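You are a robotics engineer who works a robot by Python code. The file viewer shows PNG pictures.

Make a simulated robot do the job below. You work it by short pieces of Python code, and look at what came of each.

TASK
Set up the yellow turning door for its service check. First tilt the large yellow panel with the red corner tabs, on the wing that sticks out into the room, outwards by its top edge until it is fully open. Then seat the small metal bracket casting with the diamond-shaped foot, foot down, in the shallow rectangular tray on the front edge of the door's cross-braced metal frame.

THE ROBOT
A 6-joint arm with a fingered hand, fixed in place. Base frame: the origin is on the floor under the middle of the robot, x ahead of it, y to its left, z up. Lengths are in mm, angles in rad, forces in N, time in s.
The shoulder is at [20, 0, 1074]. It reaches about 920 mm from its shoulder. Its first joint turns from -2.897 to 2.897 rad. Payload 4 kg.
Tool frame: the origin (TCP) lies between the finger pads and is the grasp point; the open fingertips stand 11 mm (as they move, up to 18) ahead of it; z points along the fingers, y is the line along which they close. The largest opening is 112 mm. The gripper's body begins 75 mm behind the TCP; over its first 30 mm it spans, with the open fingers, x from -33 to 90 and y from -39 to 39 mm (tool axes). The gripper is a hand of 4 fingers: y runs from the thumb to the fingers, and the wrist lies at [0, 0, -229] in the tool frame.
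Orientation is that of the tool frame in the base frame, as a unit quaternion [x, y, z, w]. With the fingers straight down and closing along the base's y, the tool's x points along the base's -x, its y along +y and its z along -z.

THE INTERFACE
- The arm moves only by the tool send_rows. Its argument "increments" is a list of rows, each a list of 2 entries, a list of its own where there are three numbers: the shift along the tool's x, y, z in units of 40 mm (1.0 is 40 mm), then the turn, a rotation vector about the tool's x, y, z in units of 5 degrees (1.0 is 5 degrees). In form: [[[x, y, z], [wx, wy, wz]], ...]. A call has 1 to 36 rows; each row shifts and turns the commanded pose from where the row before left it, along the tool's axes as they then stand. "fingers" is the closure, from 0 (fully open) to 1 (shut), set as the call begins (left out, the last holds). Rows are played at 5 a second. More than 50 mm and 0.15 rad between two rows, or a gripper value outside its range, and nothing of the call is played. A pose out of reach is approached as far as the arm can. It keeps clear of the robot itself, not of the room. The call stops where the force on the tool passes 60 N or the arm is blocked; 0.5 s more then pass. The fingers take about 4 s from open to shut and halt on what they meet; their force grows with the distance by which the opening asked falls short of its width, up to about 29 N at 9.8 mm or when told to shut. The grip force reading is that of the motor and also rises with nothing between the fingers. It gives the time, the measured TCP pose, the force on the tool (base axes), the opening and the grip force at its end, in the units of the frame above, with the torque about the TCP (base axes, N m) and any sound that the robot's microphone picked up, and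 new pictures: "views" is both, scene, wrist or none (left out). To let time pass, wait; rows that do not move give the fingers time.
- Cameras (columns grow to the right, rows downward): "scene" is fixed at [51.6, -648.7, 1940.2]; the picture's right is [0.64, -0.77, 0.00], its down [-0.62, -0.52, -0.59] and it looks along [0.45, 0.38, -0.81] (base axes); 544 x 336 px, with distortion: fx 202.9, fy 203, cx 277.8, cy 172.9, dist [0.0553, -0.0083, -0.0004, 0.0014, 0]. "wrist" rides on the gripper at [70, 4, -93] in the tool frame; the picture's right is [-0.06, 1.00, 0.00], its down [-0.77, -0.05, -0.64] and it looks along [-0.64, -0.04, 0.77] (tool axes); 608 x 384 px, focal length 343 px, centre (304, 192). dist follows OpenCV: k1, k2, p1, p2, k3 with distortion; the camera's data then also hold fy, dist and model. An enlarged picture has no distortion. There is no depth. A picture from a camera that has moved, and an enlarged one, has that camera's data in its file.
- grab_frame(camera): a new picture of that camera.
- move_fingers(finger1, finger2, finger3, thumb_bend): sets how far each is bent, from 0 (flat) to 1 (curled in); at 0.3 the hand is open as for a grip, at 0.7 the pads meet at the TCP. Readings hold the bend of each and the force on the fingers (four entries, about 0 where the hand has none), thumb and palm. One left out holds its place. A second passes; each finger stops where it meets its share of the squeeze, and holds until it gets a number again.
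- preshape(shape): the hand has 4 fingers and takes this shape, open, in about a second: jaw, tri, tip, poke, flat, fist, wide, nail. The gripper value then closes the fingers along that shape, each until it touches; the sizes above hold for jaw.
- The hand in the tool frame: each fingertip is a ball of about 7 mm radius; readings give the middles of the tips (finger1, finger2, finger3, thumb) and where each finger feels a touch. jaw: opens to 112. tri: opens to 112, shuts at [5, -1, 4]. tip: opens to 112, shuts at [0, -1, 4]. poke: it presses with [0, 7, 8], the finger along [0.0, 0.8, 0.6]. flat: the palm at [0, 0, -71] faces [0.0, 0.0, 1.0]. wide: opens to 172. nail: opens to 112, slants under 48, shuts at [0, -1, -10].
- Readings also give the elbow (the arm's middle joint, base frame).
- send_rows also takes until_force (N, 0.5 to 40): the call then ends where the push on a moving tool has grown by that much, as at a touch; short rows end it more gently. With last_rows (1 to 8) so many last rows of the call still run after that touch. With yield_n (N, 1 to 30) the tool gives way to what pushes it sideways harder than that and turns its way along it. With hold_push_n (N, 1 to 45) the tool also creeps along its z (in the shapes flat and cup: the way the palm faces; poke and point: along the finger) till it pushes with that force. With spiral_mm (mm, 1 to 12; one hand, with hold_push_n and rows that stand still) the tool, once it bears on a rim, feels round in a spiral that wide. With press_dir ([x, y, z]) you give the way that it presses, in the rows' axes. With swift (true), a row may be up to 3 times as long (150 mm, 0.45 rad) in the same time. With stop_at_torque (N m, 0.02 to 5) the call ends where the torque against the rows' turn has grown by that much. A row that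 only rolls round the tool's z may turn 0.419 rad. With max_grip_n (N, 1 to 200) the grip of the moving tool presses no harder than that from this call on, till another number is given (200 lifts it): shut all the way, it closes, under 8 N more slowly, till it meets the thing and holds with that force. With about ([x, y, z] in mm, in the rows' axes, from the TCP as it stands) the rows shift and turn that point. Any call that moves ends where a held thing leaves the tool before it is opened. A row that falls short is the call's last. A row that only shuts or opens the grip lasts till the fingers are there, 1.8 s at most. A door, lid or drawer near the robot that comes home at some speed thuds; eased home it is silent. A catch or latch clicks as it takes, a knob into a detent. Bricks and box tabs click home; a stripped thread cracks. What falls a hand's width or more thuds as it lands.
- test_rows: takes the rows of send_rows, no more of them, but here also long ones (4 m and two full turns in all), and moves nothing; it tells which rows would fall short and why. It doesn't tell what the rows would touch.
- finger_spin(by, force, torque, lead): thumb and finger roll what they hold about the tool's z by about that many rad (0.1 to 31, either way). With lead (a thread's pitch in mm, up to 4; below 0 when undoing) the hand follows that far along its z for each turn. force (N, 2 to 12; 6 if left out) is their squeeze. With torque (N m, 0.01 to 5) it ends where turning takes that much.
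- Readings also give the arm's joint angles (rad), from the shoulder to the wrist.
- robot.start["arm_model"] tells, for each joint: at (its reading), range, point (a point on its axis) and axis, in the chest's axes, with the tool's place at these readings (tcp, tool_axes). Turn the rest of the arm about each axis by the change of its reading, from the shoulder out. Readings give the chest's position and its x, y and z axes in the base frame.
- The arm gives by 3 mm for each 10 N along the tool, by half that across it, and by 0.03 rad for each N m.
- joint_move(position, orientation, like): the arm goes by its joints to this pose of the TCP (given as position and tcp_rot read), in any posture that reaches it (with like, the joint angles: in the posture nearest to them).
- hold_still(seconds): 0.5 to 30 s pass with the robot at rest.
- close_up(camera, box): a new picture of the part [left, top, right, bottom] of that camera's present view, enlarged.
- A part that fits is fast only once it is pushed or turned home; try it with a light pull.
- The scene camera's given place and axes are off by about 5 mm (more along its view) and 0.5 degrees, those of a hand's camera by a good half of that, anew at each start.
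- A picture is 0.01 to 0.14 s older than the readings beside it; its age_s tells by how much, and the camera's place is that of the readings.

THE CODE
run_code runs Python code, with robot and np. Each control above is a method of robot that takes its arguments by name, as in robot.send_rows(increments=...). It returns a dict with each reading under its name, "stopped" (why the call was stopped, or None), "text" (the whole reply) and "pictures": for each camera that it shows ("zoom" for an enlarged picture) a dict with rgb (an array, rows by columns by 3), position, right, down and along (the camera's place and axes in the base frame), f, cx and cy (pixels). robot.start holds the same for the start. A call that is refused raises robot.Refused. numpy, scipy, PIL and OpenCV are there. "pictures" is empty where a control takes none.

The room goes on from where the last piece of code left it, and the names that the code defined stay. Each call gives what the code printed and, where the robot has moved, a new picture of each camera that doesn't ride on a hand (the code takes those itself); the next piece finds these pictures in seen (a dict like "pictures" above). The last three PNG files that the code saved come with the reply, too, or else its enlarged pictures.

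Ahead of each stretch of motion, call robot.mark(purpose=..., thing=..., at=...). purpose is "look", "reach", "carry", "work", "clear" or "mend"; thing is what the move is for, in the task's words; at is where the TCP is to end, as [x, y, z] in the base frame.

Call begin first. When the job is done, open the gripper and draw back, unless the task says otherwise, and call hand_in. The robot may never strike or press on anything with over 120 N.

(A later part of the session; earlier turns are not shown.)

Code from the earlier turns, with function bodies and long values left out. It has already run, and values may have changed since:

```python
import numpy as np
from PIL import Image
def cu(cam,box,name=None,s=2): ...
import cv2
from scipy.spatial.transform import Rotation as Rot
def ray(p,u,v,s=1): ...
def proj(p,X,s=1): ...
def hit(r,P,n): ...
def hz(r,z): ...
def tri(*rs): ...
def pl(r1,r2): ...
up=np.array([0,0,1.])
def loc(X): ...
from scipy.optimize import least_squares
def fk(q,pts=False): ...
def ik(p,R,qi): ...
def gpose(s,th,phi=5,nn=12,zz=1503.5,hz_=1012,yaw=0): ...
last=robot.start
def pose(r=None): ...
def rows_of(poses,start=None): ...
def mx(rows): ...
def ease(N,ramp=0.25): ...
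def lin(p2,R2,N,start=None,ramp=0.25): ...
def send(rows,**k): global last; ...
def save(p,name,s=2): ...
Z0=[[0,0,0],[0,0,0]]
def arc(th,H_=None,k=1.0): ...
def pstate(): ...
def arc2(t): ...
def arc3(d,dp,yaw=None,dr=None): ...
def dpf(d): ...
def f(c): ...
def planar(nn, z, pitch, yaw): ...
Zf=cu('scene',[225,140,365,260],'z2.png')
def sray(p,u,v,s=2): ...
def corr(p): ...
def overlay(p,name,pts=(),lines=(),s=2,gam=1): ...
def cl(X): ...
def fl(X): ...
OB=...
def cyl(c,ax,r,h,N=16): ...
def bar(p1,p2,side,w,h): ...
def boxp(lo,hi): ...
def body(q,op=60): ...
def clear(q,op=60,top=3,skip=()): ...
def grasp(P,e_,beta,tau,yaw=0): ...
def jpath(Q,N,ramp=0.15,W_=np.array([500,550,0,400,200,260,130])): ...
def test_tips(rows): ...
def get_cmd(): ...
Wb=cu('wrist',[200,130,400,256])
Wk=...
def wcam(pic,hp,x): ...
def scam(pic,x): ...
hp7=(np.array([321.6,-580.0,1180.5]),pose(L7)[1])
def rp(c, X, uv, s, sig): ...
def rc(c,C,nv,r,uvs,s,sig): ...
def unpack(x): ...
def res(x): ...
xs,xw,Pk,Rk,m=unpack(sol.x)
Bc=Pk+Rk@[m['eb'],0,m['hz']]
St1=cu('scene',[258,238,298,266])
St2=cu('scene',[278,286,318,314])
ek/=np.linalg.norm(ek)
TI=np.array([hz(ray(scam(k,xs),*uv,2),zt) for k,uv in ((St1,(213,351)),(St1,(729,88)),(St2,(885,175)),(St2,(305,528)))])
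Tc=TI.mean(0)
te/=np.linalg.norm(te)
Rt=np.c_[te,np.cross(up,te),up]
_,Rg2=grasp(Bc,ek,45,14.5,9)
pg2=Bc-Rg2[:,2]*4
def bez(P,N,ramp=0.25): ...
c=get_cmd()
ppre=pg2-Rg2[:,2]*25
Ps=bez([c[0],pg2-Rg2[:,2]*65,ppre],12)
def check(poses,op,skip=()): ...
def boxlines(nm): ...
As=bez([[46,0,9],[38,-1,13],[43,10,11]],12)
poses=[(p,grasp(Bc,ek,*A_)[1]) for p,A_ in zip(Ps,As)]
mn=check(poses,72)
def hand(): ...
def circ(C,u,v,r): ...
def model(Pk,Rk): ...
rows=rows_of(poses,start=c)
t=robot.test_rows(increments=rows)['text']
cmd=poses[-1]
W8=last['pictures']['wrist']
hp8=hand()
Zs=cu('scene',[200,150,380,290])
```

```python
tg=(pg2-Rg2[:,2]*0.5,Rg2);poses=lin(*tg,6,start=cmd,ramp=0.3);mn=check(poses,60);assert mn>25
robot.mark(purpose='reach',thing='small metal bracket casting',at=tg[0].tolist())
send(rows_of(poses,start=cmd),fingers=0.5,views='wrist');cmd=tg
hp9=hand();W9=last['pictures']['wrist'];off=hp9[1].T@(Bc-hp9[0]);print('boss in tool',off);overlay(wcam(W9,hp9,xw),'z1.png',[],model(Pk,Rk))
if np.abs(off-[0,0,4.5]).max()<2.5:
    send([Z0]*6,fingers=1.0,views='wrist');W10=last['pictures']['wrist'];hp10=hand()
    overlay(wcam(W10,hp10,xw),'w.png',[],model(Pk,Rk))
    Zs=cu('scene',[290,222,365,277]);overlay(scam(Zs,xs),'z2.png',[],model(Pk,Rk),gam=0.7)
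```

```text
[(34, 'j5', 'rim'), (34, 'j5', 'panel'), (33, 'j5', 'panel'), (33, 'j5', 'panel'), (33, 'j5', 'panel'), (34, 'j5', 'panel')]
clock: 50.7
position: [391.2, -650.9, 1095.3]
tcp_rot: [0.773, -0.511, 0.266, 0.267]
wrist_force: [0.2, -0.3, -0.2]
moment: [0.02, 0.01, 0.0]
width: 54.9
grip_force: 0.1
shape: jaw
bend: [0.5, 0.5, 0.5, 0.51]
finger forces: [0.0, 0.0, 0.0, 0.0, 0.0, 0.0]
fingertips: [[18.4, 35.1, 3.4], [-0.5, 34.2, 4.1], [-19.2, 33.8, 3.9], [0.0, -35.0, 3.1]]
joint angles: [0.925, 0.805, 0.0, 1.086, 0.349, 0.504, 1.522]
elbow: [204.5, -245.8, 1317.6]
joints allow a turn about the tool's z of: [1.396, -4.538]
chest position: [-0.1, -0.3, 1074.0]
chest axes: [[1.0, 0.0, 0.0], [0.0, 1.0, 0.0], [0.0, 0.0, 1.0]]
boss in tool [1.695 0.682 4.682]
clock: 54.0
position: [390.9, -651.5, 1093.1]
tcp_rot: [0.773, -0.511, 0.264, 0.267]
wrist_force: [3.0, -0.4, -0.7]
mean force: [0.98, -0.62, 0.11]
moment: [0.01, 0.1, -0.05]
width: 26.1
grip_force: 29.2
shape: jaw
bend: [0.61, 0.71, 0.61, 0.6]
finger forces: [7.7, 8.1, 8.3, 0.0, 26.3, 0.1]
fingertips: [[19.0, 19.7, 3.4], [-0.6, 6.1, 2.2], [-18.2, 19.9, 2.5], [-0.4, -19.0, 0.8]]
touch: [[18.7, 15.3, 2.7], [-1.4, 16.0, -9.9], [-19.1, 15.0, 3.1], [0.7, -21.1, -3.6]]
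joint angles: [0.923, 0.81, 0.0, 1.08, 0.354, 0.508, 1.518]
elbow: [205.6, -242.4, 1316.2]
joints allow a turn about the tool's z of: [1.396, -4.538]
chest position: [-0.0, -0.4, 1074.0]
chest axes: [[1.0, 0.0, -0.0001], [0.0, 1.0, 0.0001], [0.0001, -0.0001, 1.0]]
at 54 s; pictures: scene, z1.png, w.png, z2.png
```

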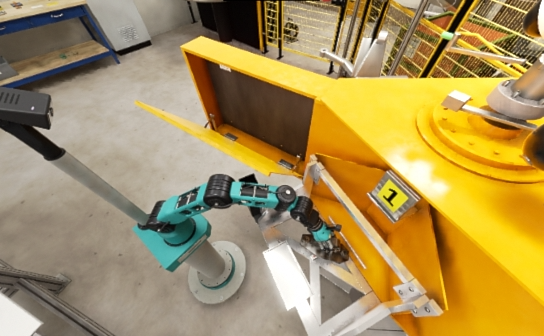

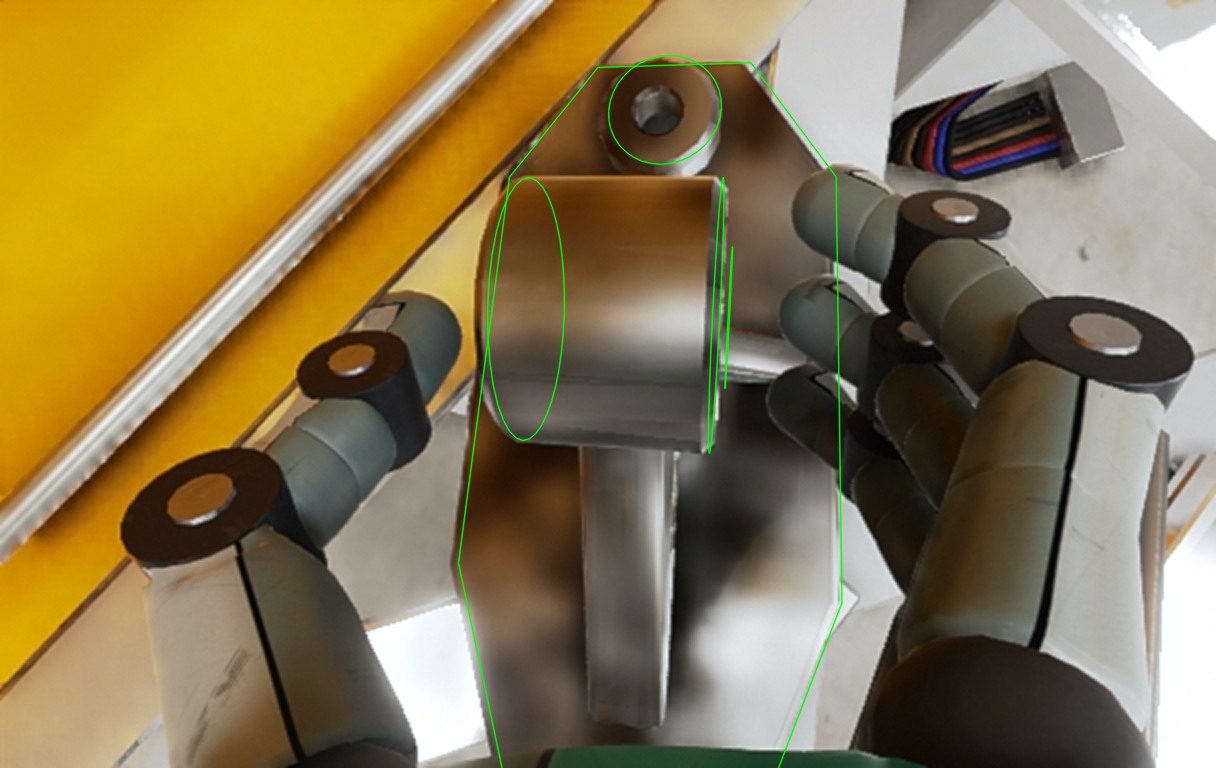

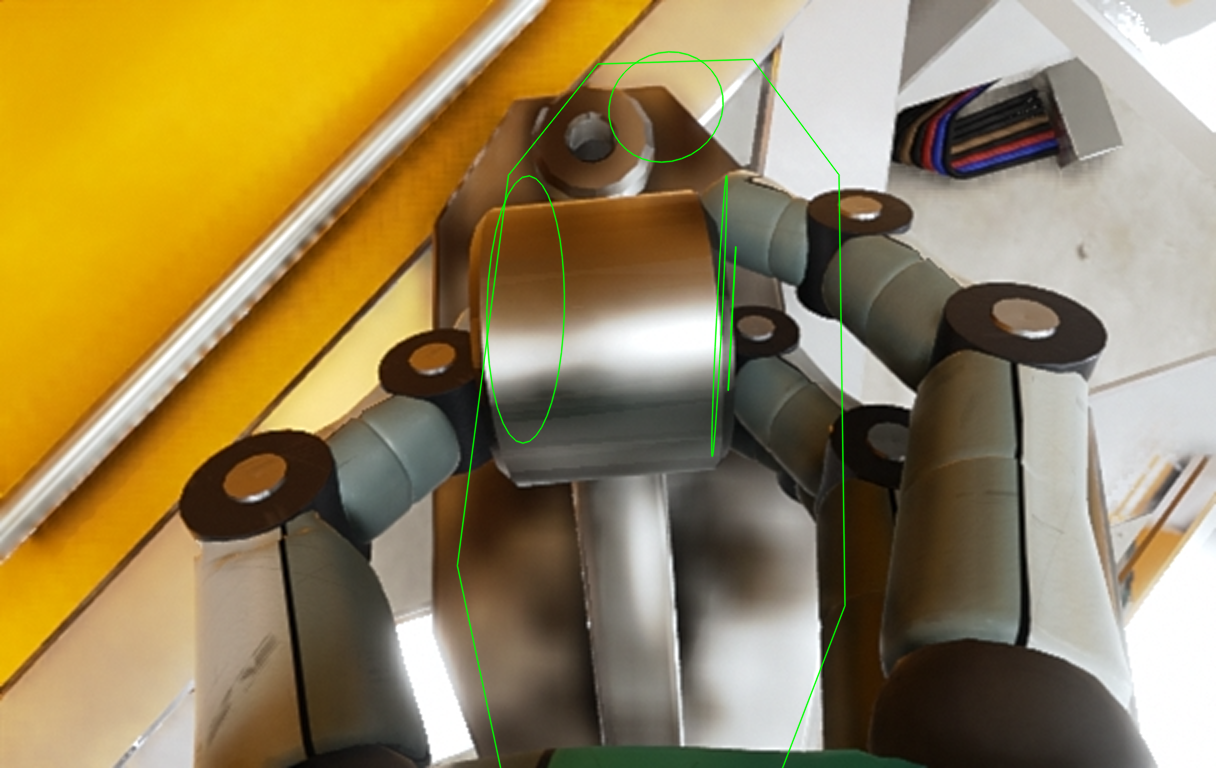

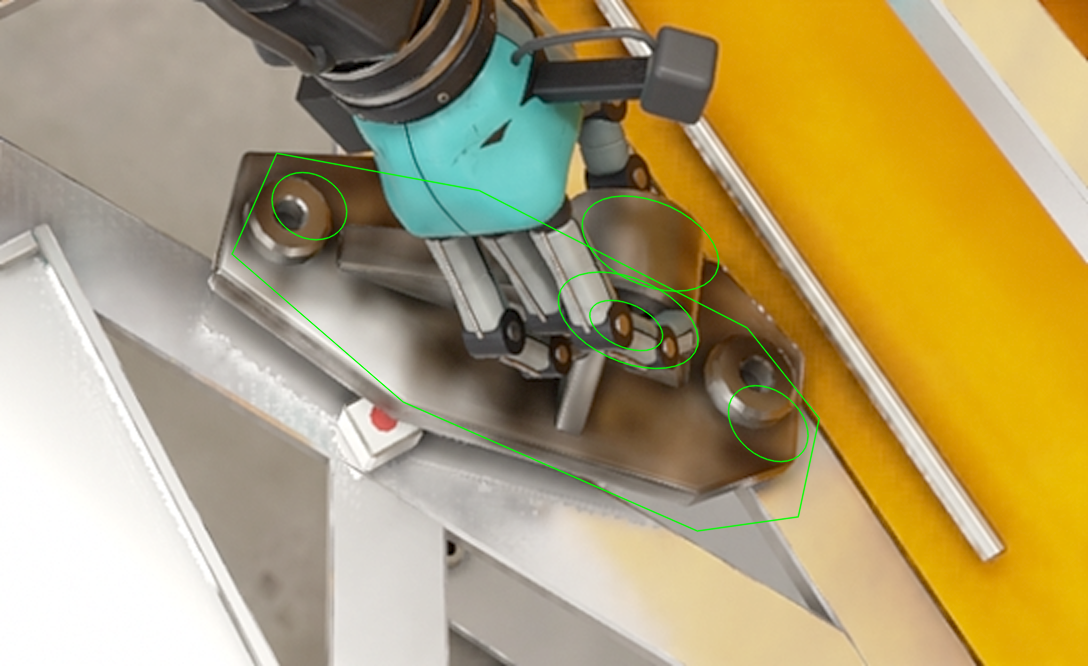

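```python
def feat(k):
    if k[0]=='h': return np.array([m['L']*(1 if k[1]=='2' else -1),0,m['hb']])
    return np.array([m['e'+k[0]],m['w'+k[0]]*(1 if k[1]=='+' else -1),0])
def fitpose(obs,P0,R0):
    def f(x):
        R=Rot.from_rotvec(x[3:]).as_matrix()@R0;return np.concatenate([rp(c_,x[:3]+R@feat(k),uv,2,0.5 if k[0]=='h' else 1) for c_,d in obs for k,uv in d.items()])
    s=least_squares(f,np.r_[P0,0,0,0],loss='soft_l1',x_scale=[1,1,1,.01,.01,.01]);print(s.fun.round(1));return s.x[:3],Rot.from_rotvec(s.x[3:]).as_matrix()@R0
Pk2,Rk2=fitpose([(wcam(W10,hp10,xw),{'h2':(588,136),'4+':(513,100),'4-':(660,86),'3+':(438,213),'2+':(436,620)}),(scam(Zs,xs),{'h1':(291,211),'h2':(757,371),'1+':(245,153),'1-':(213,271),'3-':(693,490),'4+':(802,355),'4-':(795,450)})],Pk,Rk)
print(Pk2,Rk2);Ph=hp10[1].T@(Pk2-hp10[0]);Rh=hp10[1].T@Rk2;print(Ph,Rh,Ph+Rh@[m['eb'],0,m['hz']])
def hand_for(P,R): Rr=R@Rh.T;return P-Rr@Ph,Rr
def level(az): return Rot.from_rotvec(up*np.radians(az)).as_matrix()
foot=np.array([feat(k)-[0,0,12] for k in('1+','2+','3+','4+','4-','3-','2-','1-')])
tg=hand_for(np.array([345,-625,1085.]),level(-80))
poses=[(p,R) for p,(_,R) in zip(bez([cmd[0],cmd[0]+[-6,0,32],tg[0]],12),lin(*tg,12,start=cmd))]
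check(poses,30);print([round((p+(Ph+foot@Rh.T)@R.T)[:,2].min()) for p,R in [cmd]+poses])
check([hand_for(Tc+up*k,Rt) for k in(60,30,5)],30)
```

```text
[ 0.2  0.4 -0.   0.1  0.8 -0.2 -0.4  1.1 -0.1  0.  -0.7  0.3  0.1 -0.
  1.5  0.1  2.1 -0.4  2.3 -0.5  0.2 -1.1 -0.7  2.4]
[ 377.527 -625.893 1039.181] [[ 0.363  0.917  0.164]
 [-0.931  0.366  0.014]
 [-0.047 -0.158  0.986]]
[-57.825  -3.183  19.395] [[ 0.695 -0.035  0.718]
 [-0.033 -0.999 -0.016]
 [ 0.718 -0.012 -0.696]] [-1.725 -4.891  0.732]
[(33, 'j5', 'panel'), (32, 'j5', 'panel'), (30, 'j5', 'panel'), (28, 'j5', 'panel'), (26, 'j5', 'panel'), (25, 'j5', 'panel'), (25, 'j5', 'panel'), (23, 'j5', 'rim'), (20, 'j5', 'rim'), (19, 'j5', 'rim'), (19, 'j5', 'rim'), (20, 'j5', 'rim')]
[1021, 1022, 1026, 1032, 1039, 1046, 1052, 1057, 1062, 1067, 1070, 1072, 1073]
[(24, 'j5', 'rim'), (44, 'j5', 'rim'), (28, 'j5', 'block')]
at 54 s; pictures: none, as the robot has not moved
```

```python
Pc0=cmd[0]+cmd[1]@Ph;Rk0=cmd[1]@Rh;azt=np.degrees(np.arctan2(te[1],te[0]));print(Pc0,azt)
e0=Rot.from_matrix(Rk0).as_euler('ZYX',degrees=True);print(e0)
def hf(v): return hand_for(np.array(v[:3]),Rot.from_euler('ZYX',v[3:],degrees=True).as_matrix())
v1=[366,-626,1062,-72,0,0]
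poses1=[hf(v) for v in bez([np.r_[Pc0,e0],[376,-626,1058,-69,1,5],v1],7,0.3)]
v2=[Tc[0],Tc[1],1055,azt,0,0]
poses2=[hf(v) for v in bez([v1,[310,-620,1072,-86,0,0],[225,-580,1070,-110,0,0],v2],16)]
for ps in(poses1,poses2):
    check(ps,30);print([round((p+(Ph+foot@Rh.T)@R.T)[:,2].min()) for p,R in ps])
print(robot.test_rows(increments=rows_of(poses1+poses2,start=cmd))['text'])
```

```text
[ 377.519 -627.119 1042.057] -113.64149735360712
[-68.591   2.438  -8.918]
[(37, 'j5', 'panel'), (40, 'hand', 'bar'), (45, 'hand', 'bar'), (48, 'j5', 'rim'), (46, 'j5', 'rim'), (42, 'j5', 'rim'), (40, 'j5', 'rim')]
[1023, 1030, 1038, 1043, 1047, 1049, 1050]
[(40, 'j5', 'rim'), (39, 'j5', 'rim'), (37, 'j5', 'rim'), (33, 'j5', 'rim'), (30, 'j5', 'rim'), (29, 'j5', 'rim'), (29, 'j5', 'rim'), (29, 'j5', 'rim'), (30, 'j5', 'rim'), (32, 'j5', 'rim'), (34, 'j5', 'rim'), (37, 'j5', 'rim'), (40, 'j5', 'rim'), (42, 'j5', 'rim'), (43, 'j5', 'rim'), (44, 'j5', 'rim')]
[1050, 1051, 1052, 1054, 1055, 1056, 1056, 1056, 1055, 1054, 1052, 1049, 1047, 1045, 1043, 1043]
every row is in reach
fingertips at the last pose, as now bent (base frame): [[161.0, -587.0, 1121.0], [179.0, -580.0, 1108.0], [172.0, -563.0, 1094.0], [202.0, -590.0, 1109.0]]
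at 54 s; pictures: scene
```

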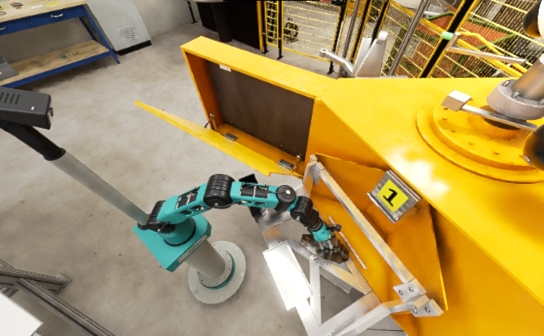

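```python
poses1=[hf(v) for v in bez([np.r_[Pc0,e0],[376,-626,1060,-69,1,-4],v1],7,0.3)];assert check(poses1,30)>25
robot.mark(purpose='carry',thing='small metal bracket casting',at=poses1[-1][0].tolist())
send(rows_of(poses1,start=cmd),views='wrist');cmd=poses1[-1]
def show(box=[270,210,365,290]):
    global hp,Wk,Zs
    hp=hand();Wk=last['pictures']['wrist'];L=model(hp[0]+hp[1]@Ph,hp[1]@Rh)+[list(TI)+[TI[0]]]
    overlay(wcam(Wk,hp,xw),'w.png',[],L);Zs=cu('scene',box);overlay(scam(Zs,xs),'z2.png',[],L,gam=0.8);print(hp[0],cmd[0])
show([285,222,360,277])
```

```text
[(34, 'j5', 'panel'), (35, 'j5', 'panel'), (37, 'hand', 'bar'), (39, 'j5', 'rim'), (38, 'j5', 'rim'), (40, 'j5', 'rim'), (40, 'j5', 'rim')]
clock: 55.8
position: [369.7, -653.3, 1116.5]
tcp_rot: [0.735, -0.556, 0.314, 0.228]
wrist_force: [0.2, -0.1, -9.2]
moment: [-0.19, -0.01, -0.02]
width: 25.4
grip_force: 29.2
shape: jaw
bend: [0.61, 0.71, 0.61, 0.6]
finger forces: [8.4, 8.8, 8.4, 0.1, 24.6, 0.0]
fingertips: [[19.0, 19.7, 3.4], [0.0, 6.3, 3.1], [-18.2, 19.9, 2.5], [-0.4, -19.0, 0.8]]
touch: [[18.8, 15.3, 2.7], [-0.7, 16.3, -10.0], [-18.3, 16.4, 3.8], [0.8, -20.4, -1.6]]
joint angles: [0.995, 0.723, 0.0, 1.187, 0.22, 0.445, 1.691]
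elbow: [175.3, -238.9, 1340.2]
joints allow a turn about the tool's z of: [1.222, -4.712]
chest position: [-0.0, -0.5, 1074.0]
chest axes: [[1.0, 0.0, -0.0001], [0.0, 1.0, 0.0002], [0.0001, -0.0002, 1.0]]
[ 369.597 -652.714 1116.414] [ 369.386 -652.403 1116.967]
at 56 s; pictures: scene, w.png, z2.png
```

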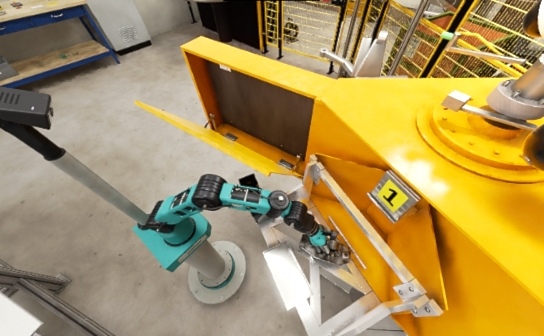

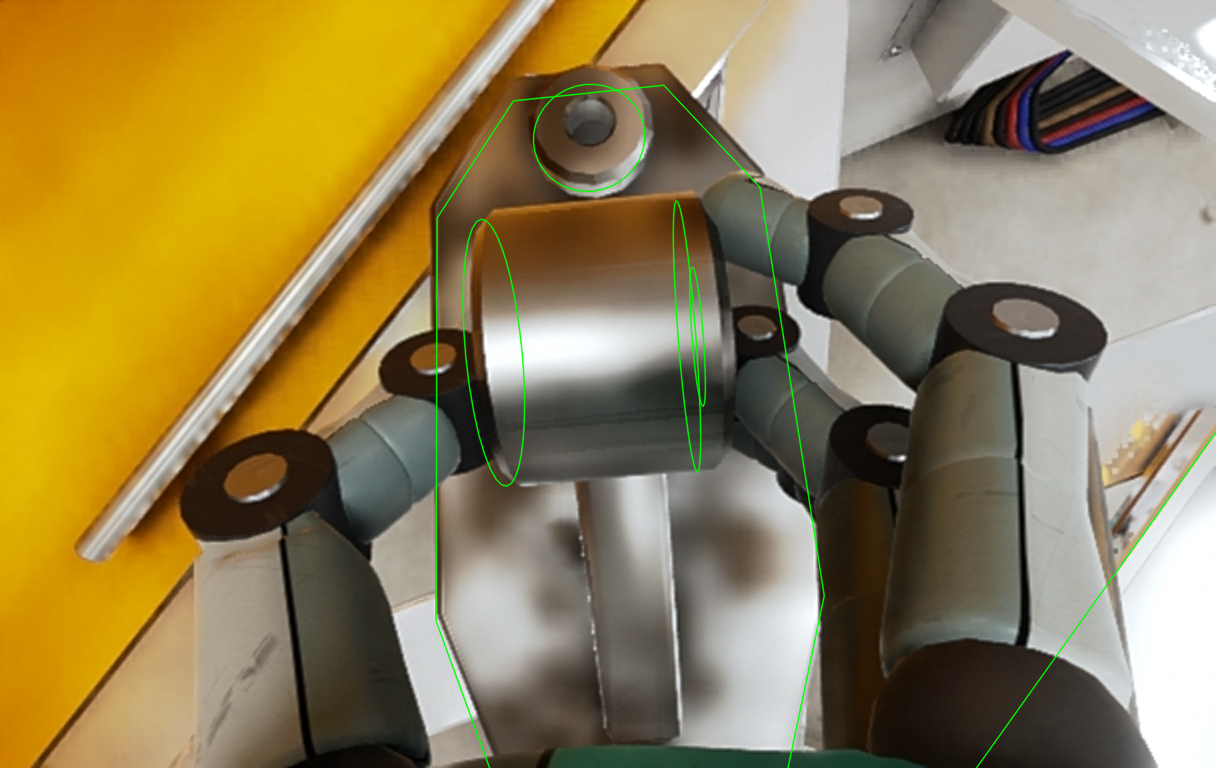

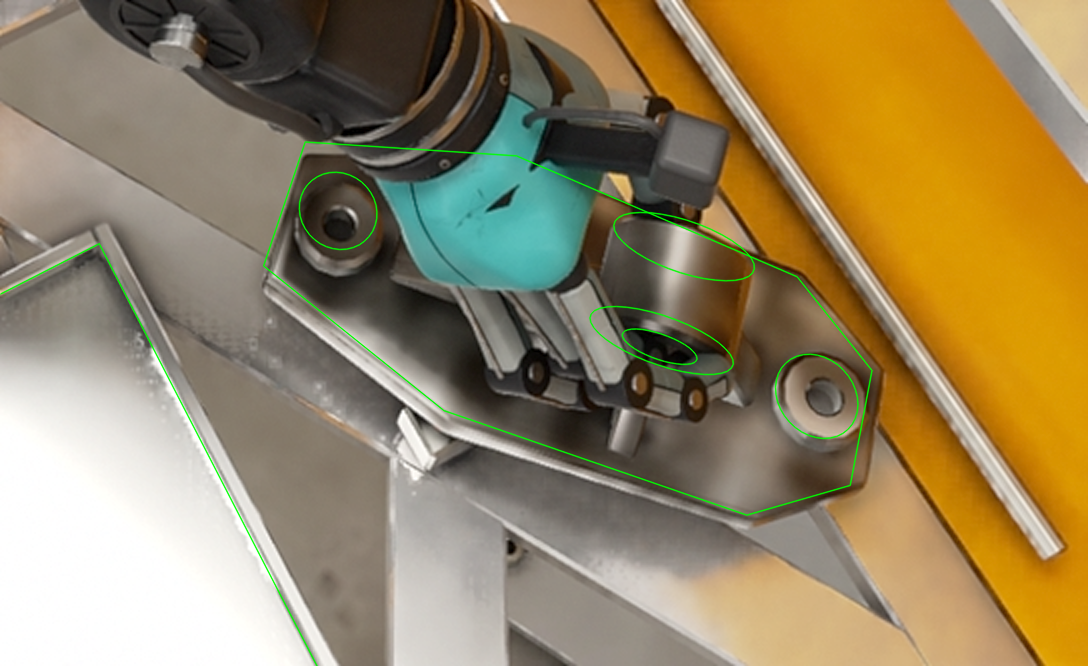

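```python
def fitpose(obs,boss,P0,R0):
    def f(x):
        R=Rot.from_rotvec(x[3:]).as_matrix()@R0;r=[rp(c_,x[:3]+R@feat(k),uv,2,0.6 if k[0]=='h' else 1.2) for c_,d in obs for k,uv in d.items()]
        r+=[rc(c_,x[:3]+R@[m['eb'],sg*(m['lb']-2),m['hz']],R[:,1],m['ro'],uvs,2,0.5) for c_,sg,uvs in boss]
        return np.concatenate(r)
    s=least_squares(f,np.r_[P0,0,0,0],loss='soft_l1',x_scale=[1,1,1,.01,.01,.01]);print(s.fun.round(1));return s.x[:3],Rot.from_rotvec(s.x[3:]).as_matrix()@R0
wc=wcam(Wk,hp,xw);W11=Wk
WO={'h2':(590,119),'4+':(516,78),'4-':(660,66),'3+':(437,207),'2+':(442,610),'2-':(818,592)}
BO=[(1,[(490,210),(472,245),(470,300),(497,460),(518,486)]),(-1,[(697,193),(712,250),(722,340),(723,420),(715,469)])]
Pk2,Rk2=fitpose([(wc,WO),(scam(Zs,xs),{'h1':(340,222),'h2':(824,397),'1+':(303,155),'1-':(268,275),'2-':(447,418),'3-':(750,517),'4+':(880,372),'4-':(860,485),'3+':(802,275)})],[(wc,)+b_ for b_ in BO],hp[0]+hp[1]@Ph,hp[1]@Rh)
e0=Rot.from_matrix(Rk2).as_euler('ZYX',degrees=True)
print(Pk2,e0);Ph=hp[1].T@(Pk2-hp[0]);Rh=hp[1].T@Rk2;print(Ph,Rh,Ph+Rh@[m['eb'],0,m['hz']])
v1=np.r_[cmd[0]+cmd[1]@Ph,Rot.from_matrix(cmd[1]@Rh).as_euler('ZYX',degrees=True)]
v2=[Tc[0],Tc[1],1052,azt,0,0]
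poses2=[hf(v) for v in bez([v1,[310,-620,1072,-86,v1[4],v1[5]],[225,-580,1070,-110,v1[4],0],v2],16)]
check(poses2,30);print([round((p+(Ph+foot@Rh.T)@R.T)[:,2].min()) for p,R in poses2]);check([hand_for(Tc+up*k,Rt) for k in(15,5)],30)
```

```text
[ 0.8 -0.1 -0.9  0.5  1.6 -0.4 -0.4 -0.5  0.2  1.5  3.6 -1.2 -0.8 -1.2
 -0.  -0.4  0.8 -1.  -0.8  0.5  0.4  0.1  1.5  0.   0.2 -0.7  0.   0.1
  0.4  0.2  0.4 -0.6 -0.8 -0.4  0.1  0.1  0.9  0.9  0.1 -0. ]
[ 364.261 -628.419 1065.332] [-71.285  -1.47    0.319]
[-53.895  -0.906  17.961] [[ 0.716 -0.038  0.697]
 [-0.046 -0.999 -0.007]
 [ 0.697 -0.027 -0.717]] [ 1.625 -2.461 -2.374]
[(40, 'j5', 'rim'), (38, 'j5', 'rim'), (36, 'j5', 'rim'), (34, 'j5', 'rim'), (31, 'j5', 'rim'), (30, 'j5', 'rim'), (30, 'j5', 'rim'), (30, 'j5', 'rim'), (31, 'j5', 'rim'), (33, 'j5', 'rim'), (35, 'j5', 'rim'), (38, 'j5', 'rim'), (41, 'j5', 'rim'), (43, 'j5', 'rim'), (44, 'j5', 'rim'), (45, 'j5', 'block')]
[1051, 1051, 1052, 1053, 1054, 1054, 1054, 1053, 1052, 1051, 1049, 1046, 1044, 1042, 1040, 1040]
[(36, 'j5', 'block'), (30, 'j5', 'block')]
at 56 s; pictures: none, as the robot has not moved
```

```python
v2=[Tc[0],Tc[1],1055,azt,0,0]
poses2=[hf(v) for v in bez([v1,[310,-620,1072,-86,v1[4],v1[5]],[225,-580,1071,-110,v1[4],0],v2],16)]
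rows=rows_of(poses2,start=cmd);assert robot.test_rows(increments=rows)['text'].startswith('every')
robot.mark(purpose='carry',thing='small metal bracket casting',at=poses2[-1][0].tolist())
send(rows,views='wrist');cmd=poses2[-1]
show([250,232,325,318])
Sa=cu('scene',[258,238,298,266]);Sb=cu('scene',[278,286,318,314])
Image.fromarray(np.vstack([cv2.resize(k['rgb'],None,fx=2,fy=2,interpolation=cv2.INTER_CUBIC) for k in(Sa,Sb)])).save('z3.png')
```

```text
clock: 59.2
position: [187.4, -581.2, 1105.4]
tcp_rot: [-0.488, 0.786, -0.202, -0.32]
wrist_force: [-0.9, -0.5, -10.6]
moment: [-0.18, 0.12, -0.01]
width: 25.3
grip_force: 28.9
shape: jaw
bend: [0.61, 0.71, 0.61, 0.61]
finger forces: [9.0, 8.6, 9.2, 0.1, 24.5, 0.0]
fingertips: [[19.0, 19.7, 3.4], [0.0, 6.3, 3.1], [-18.2, 19.9, 2.5], [-0.3, -19.8, 2.5]]
touch: [[18.9, 14.6, 3.3], [-1.1, 14.9, -7.7], [-19.8, 16.1, 2.9], [0.9, -20.2, -2.8]]
joint angles: [0.97, 0.555, 0.0, 1.567, 0.737, 0.44, 2.107]
elbow: [153.2, -199.7, 1383.7]
joints allow a turn about the tool's z of: [0.873, -5.061]
chest position: [-0.0, -0.5, 1074.0]
chest axes: [[1.0, 0.0, -0.0001], [0.0, 1.0, 0.0002], [0.0001, -0.0002, 1.0]]
[ 187.426 -581.896 1105.596] [ 187.44  -582.761 1105.446]
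at 59 s; pictures: scene, w.png, z2.png, z3.png
```

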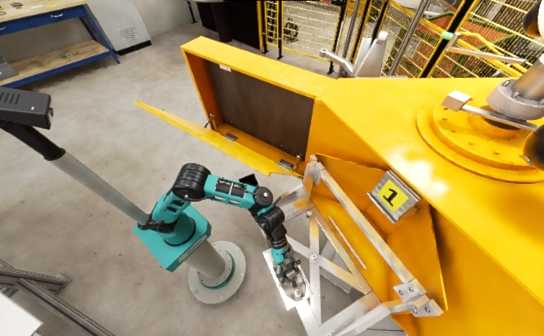

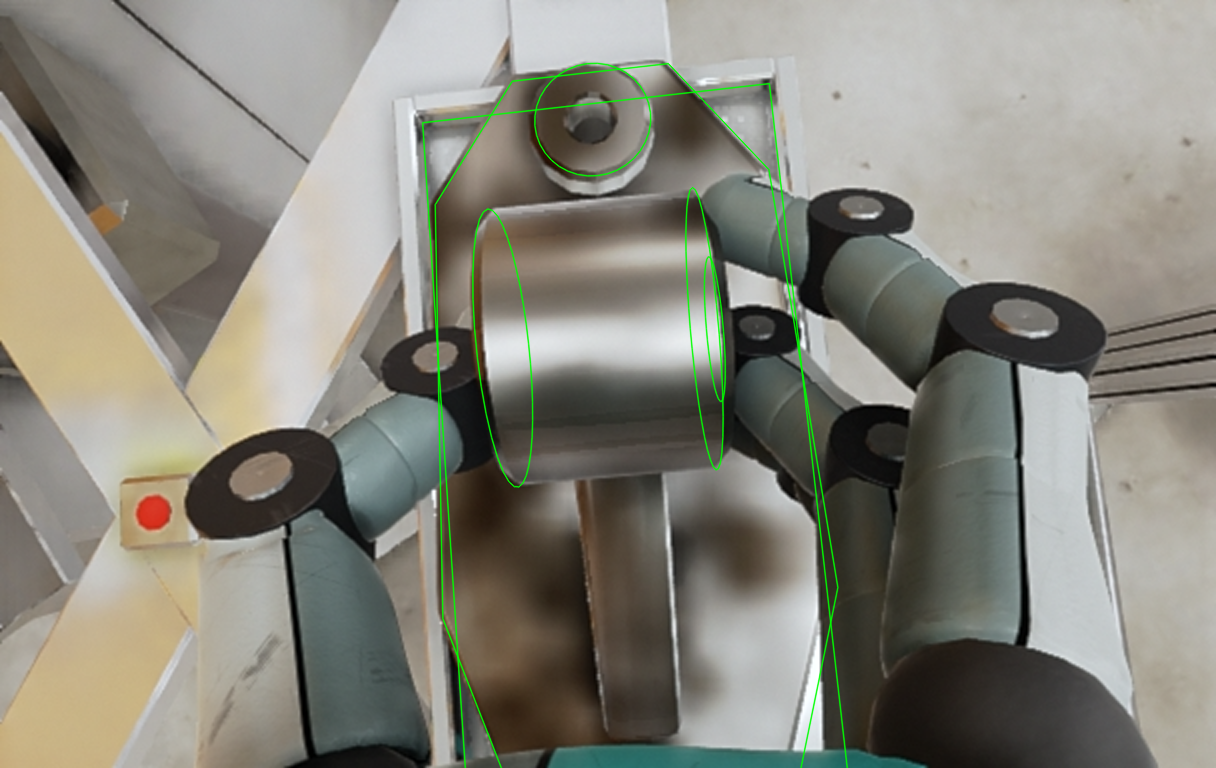

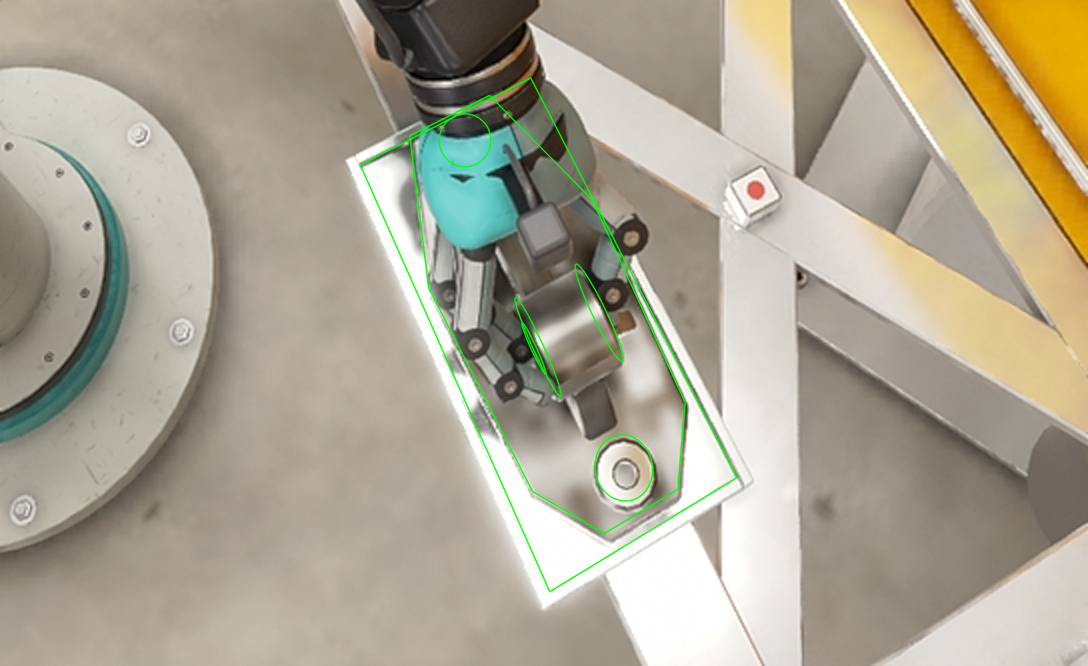

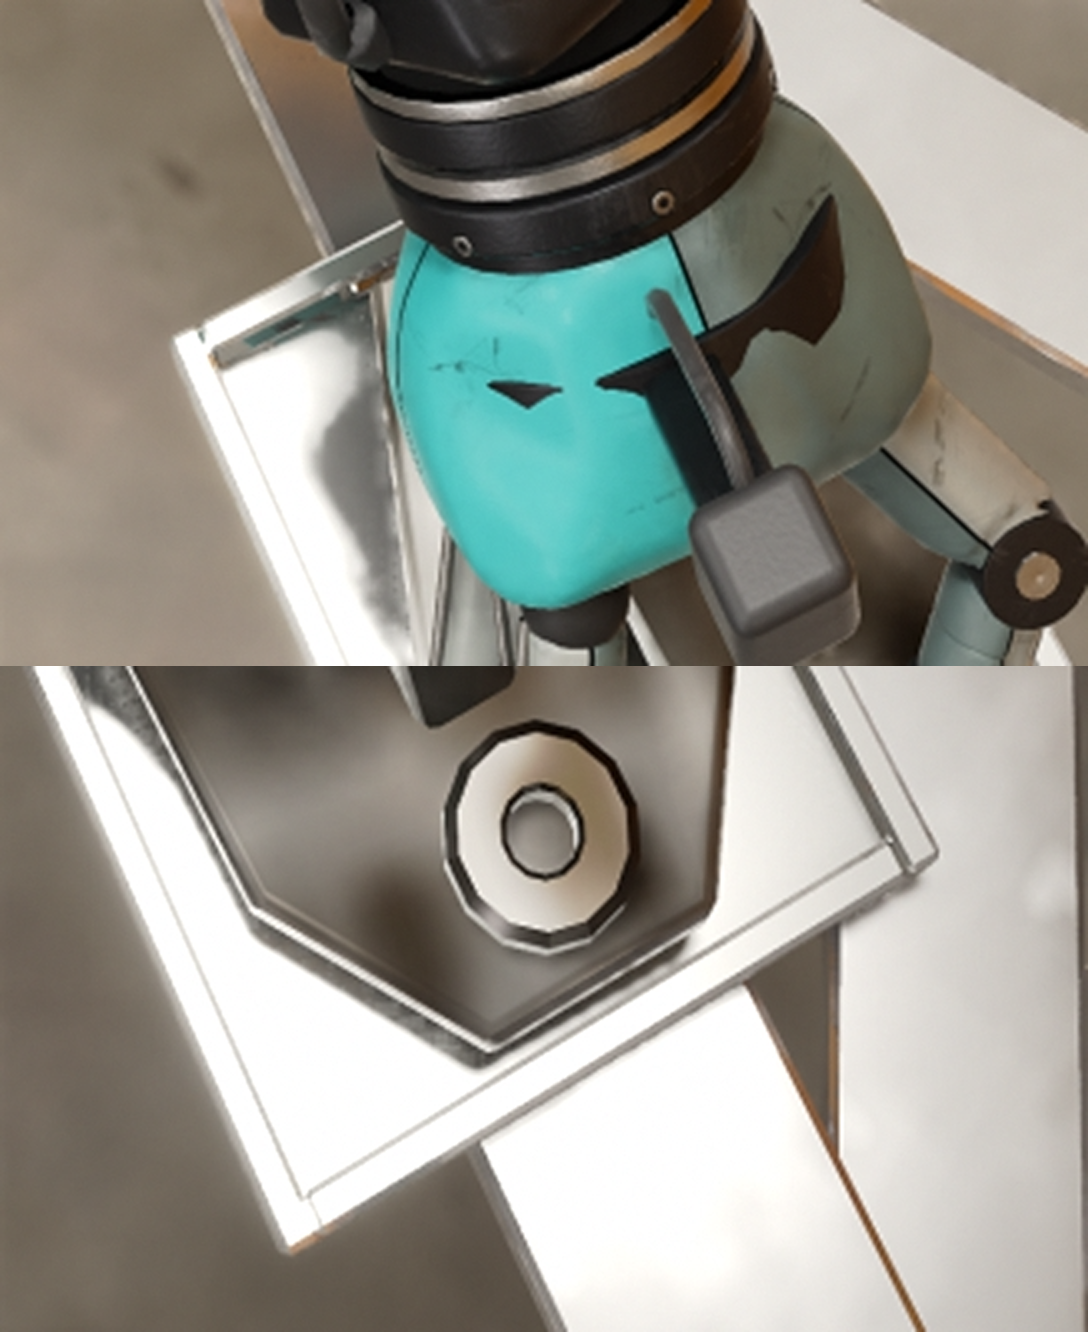

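```python
Wu=cu('wrist',[180,15,415,125],'z1.png');Wl=cu('wrist',[190,240,435,384],'z2.png')
wc=wcam(Wk,hp,xw)
for uv,us in (((415,115),(885,175)),((775,79),(305,528)),((393,99),(939,188)),((794,57),(288,585))): print(tri(ray(wc,*uv,2),ray(scam(Sb,xs),*us,2)))
print('dot',tri(ray(wc,153,513,2),ray(scam(Zs,xs),755,190,2)),tri(ray(wc,153,513,2),ray(wcam(Wb,hp7,xw),928,171,2)))
for z in (1025,1030,1035):
    A_=[hz(ray(wc,*uv,2),z) for uv in((393,99),(794,57))];B_=[hz(ray(scam(Sb,xs),*uv,2),z) for uv in((939,188),(288,585))]
    print(z,np.linalg.norm(A_[0]-A_[1]),np.linalg.norm(B_[0]-B_[1]),(np.mean(A_,0)-np.mean(B_,0))@Rt)
WO={'h2':(590,118),'4+':(516,78),'4-':(660,66),'3+':(437,207)}
Pk3,Rk3=fitpose([(wc,WO),(scam(Sb,xs),{'h2':(543,166),'3-':(258,234),'4-':(489,375),'4+':(708,243)}),(scam(Zs,xs),{'3+':(686,405)})],[(wc,)+b_ for b_ in BO],hp[0]+hp[1]@Ph,hp[1]@Rh)
print((Pk3-Tc)@Rt,Rot.from_matrix(Rt.T@Rk3).as_euler('ZYX',degrees=True))
for z in (1050,1055,1060):print(z,[((hz(ray(wc,*uv,2),z)-Tc)@Rt)[:2] for uv in((441,610),(818,592),(513,76),(662,63))],[((hz(ray(scam(Sb,xs),*uv,2),z)-Tc)@Rt)[:2] for uv in((712,250),(489,386))])
```

```text
(array([ 204.087, -679.56 , 1029.941]), [0.7, 0.7])
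(array([ 108.668, -638.061, 1027.924]), [0.6, 0.6])
(array([ 207.714, -686.947, 1030.404]), [0.4, 0.4])
(array([ 101.304, -640.555, 1029.265]), [0.6, 0.6])
dot (array([ 317.72 , -611.594, 1038.887]), [0.5, 0.5]) (array([ 318.012, -611.163, 1039.027]), [0.0, 0.0])
1025 120.03606998745784 115.87336169973237 [ 2.408 -0.336  0.   ]
1030 116.97429942594881 115.23904728449689 [-0.485  0.091  0.   ]
1035 113.91252886443984 114.60473286926141 [-3.377  0.519  0.   ]
[ 0.1 -1.  -1.3 -0.1  1.2 -1.3 -0.6 -1.  -0.9 -3.5 -0.2 -0.9 -1.  -2.
  0.1 -2.7 -0.1 -0.7  0.3 -0.4 -0.8 -0.7 -0.1  0.3  1.2  1.   0.1  0.8]
[ 0.317 -0.763 29.556] [ 0.424 -0.914 -0.25 ]
1050 [array([-29.571,  48.056]), array([-32.343, -43.959]), array([105.08 ,  19.727]), array([104.128, -19.19 ])] [array([105.591,  18.822]), array([105.833, -20.073])]
1055 [array([-28.473,  46.501]), array([-31.164, -42.823]), array([102.242,  19.001]), array([101.317, -18.778])] [array([105.779,  18.142]), array([106.019, -20.534])]
1060 [array([-27.375,  44.947]), array([-29.985, -41.688]), array([99.403, 18.275]), array([ 98.506, -18.367])] [array([105.967,  17.462]), array([106.206, -20.995])]
at 59 s; pictures: z1.png, z2.png
```

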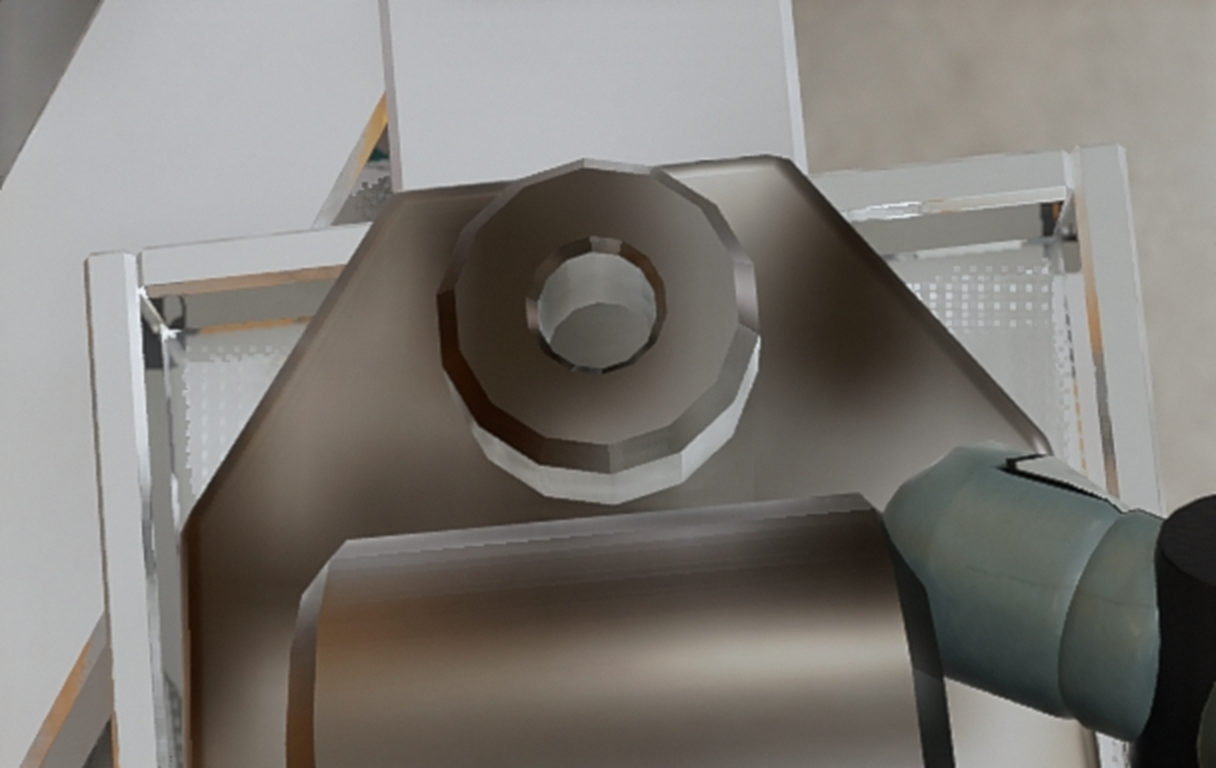

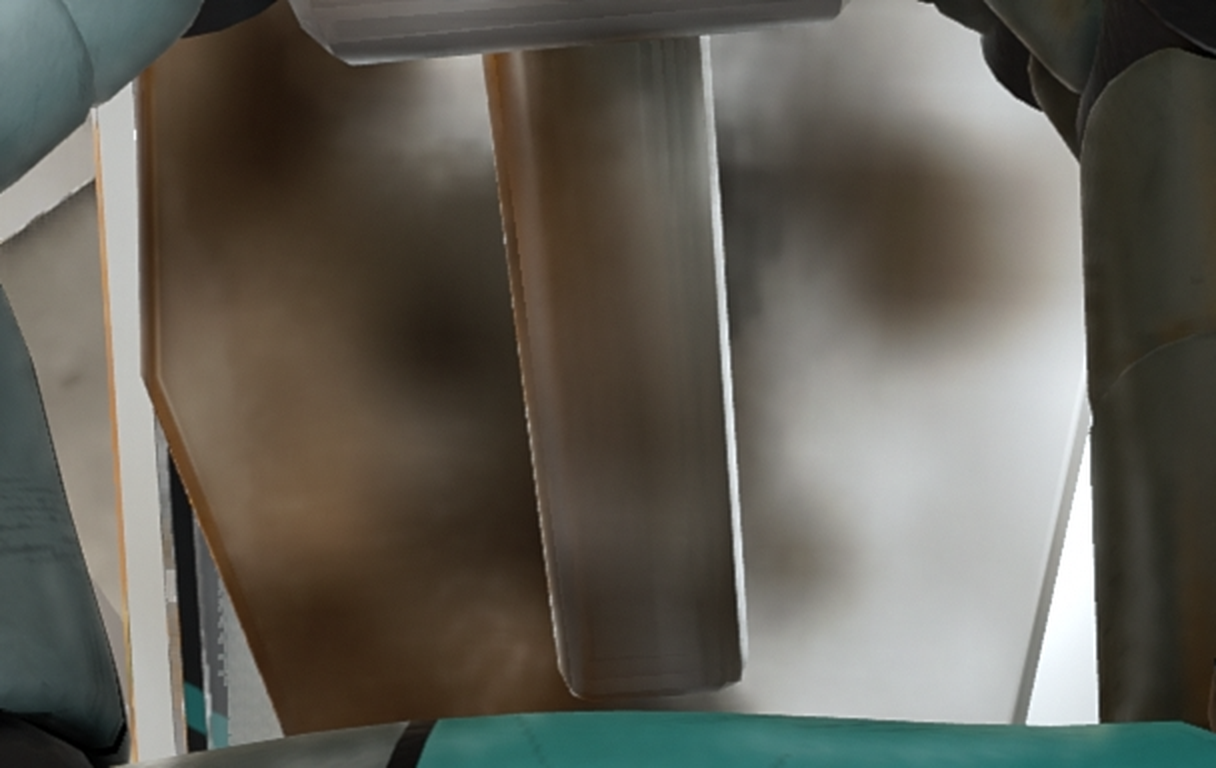

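```python
Pt_=Tc+Rt@[-1.5,-1.8,0]
zs=[1052,1048,1044,1041]+list(np.arange(1039,1024,-1.25))
poses3=[hf([*(Tc+(Pt_-Tc)*min(1,(i+1)/2))[:2],z,azt+0.8*min(1,(i+1)/2),0,0]) for i,z in enumerate(zs)]
check(poses3[-3:],30)
robot.mark(purpose='carry',thing='small metal bracket casting',at=poses3[9][0].tolist())
send(rows_of(poses3,start=cmd),until_force=11,views='wrist')
zt=1029.5;TI=np.array([hz(ray(scam(k,xs),*uv,2),zt) for k,uv in ((St1,(213,351)),(St1,(729,88)),(St2,(885,175)),(St2,(305,528)))])
show([250,232,325,318]);print(hp[0]+hp[1]@Ph)
Sa=cu('scene',[258,238,298,266]);Sb=cu('scene',[278,286,318,314])
Image.fromarray(np.vstack([cv2.resize(k['rgb'],None,fx=2,fy=2,interpolation=cv2.INTER_CUBIC) for k in(Sa,Sb)])).save('z3.png')
```

```text
[(28, 'j5', 'block'), (27, 'j5', 'block'), (27, 'j5', 'block')]
clock: 61.5
position: [187.6, -579.0, 1089.8]
tcp_rot: [-0.493, 0.786, -0.201, -0.316]
wrist_force: [0.1, -1.2, -4.7]
moment: [-0.07, 0.17, 0.01]
width: 24.6
grip_force: 28.6
shape: jaw
bend: [0.62, 0.71, 0.61, 0.61]
finger forces: [9.3, 7.7, 10.2, 0.1, 26.6, 0.1]
fingertips: [[19.0, 19.7, 3.4], [0.0, 6.3, 3.1], [-18.2, 19.9, 2.5], [-0.3, -19.8, 2.5]]
touch: [[19.9, 15.1, 3.5], [-0.7, 15.0, -8.4], [-19.1, 16.3, 3.1], [0.4, -19.9, -3.9]]
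joint angles: [0.976, 0.56, 0.0, 1.607, 0.71, 0.407, 2.135]
elbow: [156.1, -196.6, 1383.7]
joints allow a turn about the tool's z of: [0.873, -5.061]
chest position: [-0.1, -0.4, 1074.0]
chest axes: [[1.0, 0.0, 0.0], [0.0, 1.0, 0.0001], [0.0, -0.0001, 1.0]]
stopped in row 9: the force on the tool changed by as much as was asked; the commanded pose now lies on the row's line, as far along as the tool got
[ 186.956 -579.7   1090.484] [ 187.44  -582.761 1105.446]
[ 199.39  -556.468 1040.147]
at 61 s; pictures: scene, w.png, z2.png, z3.png
```

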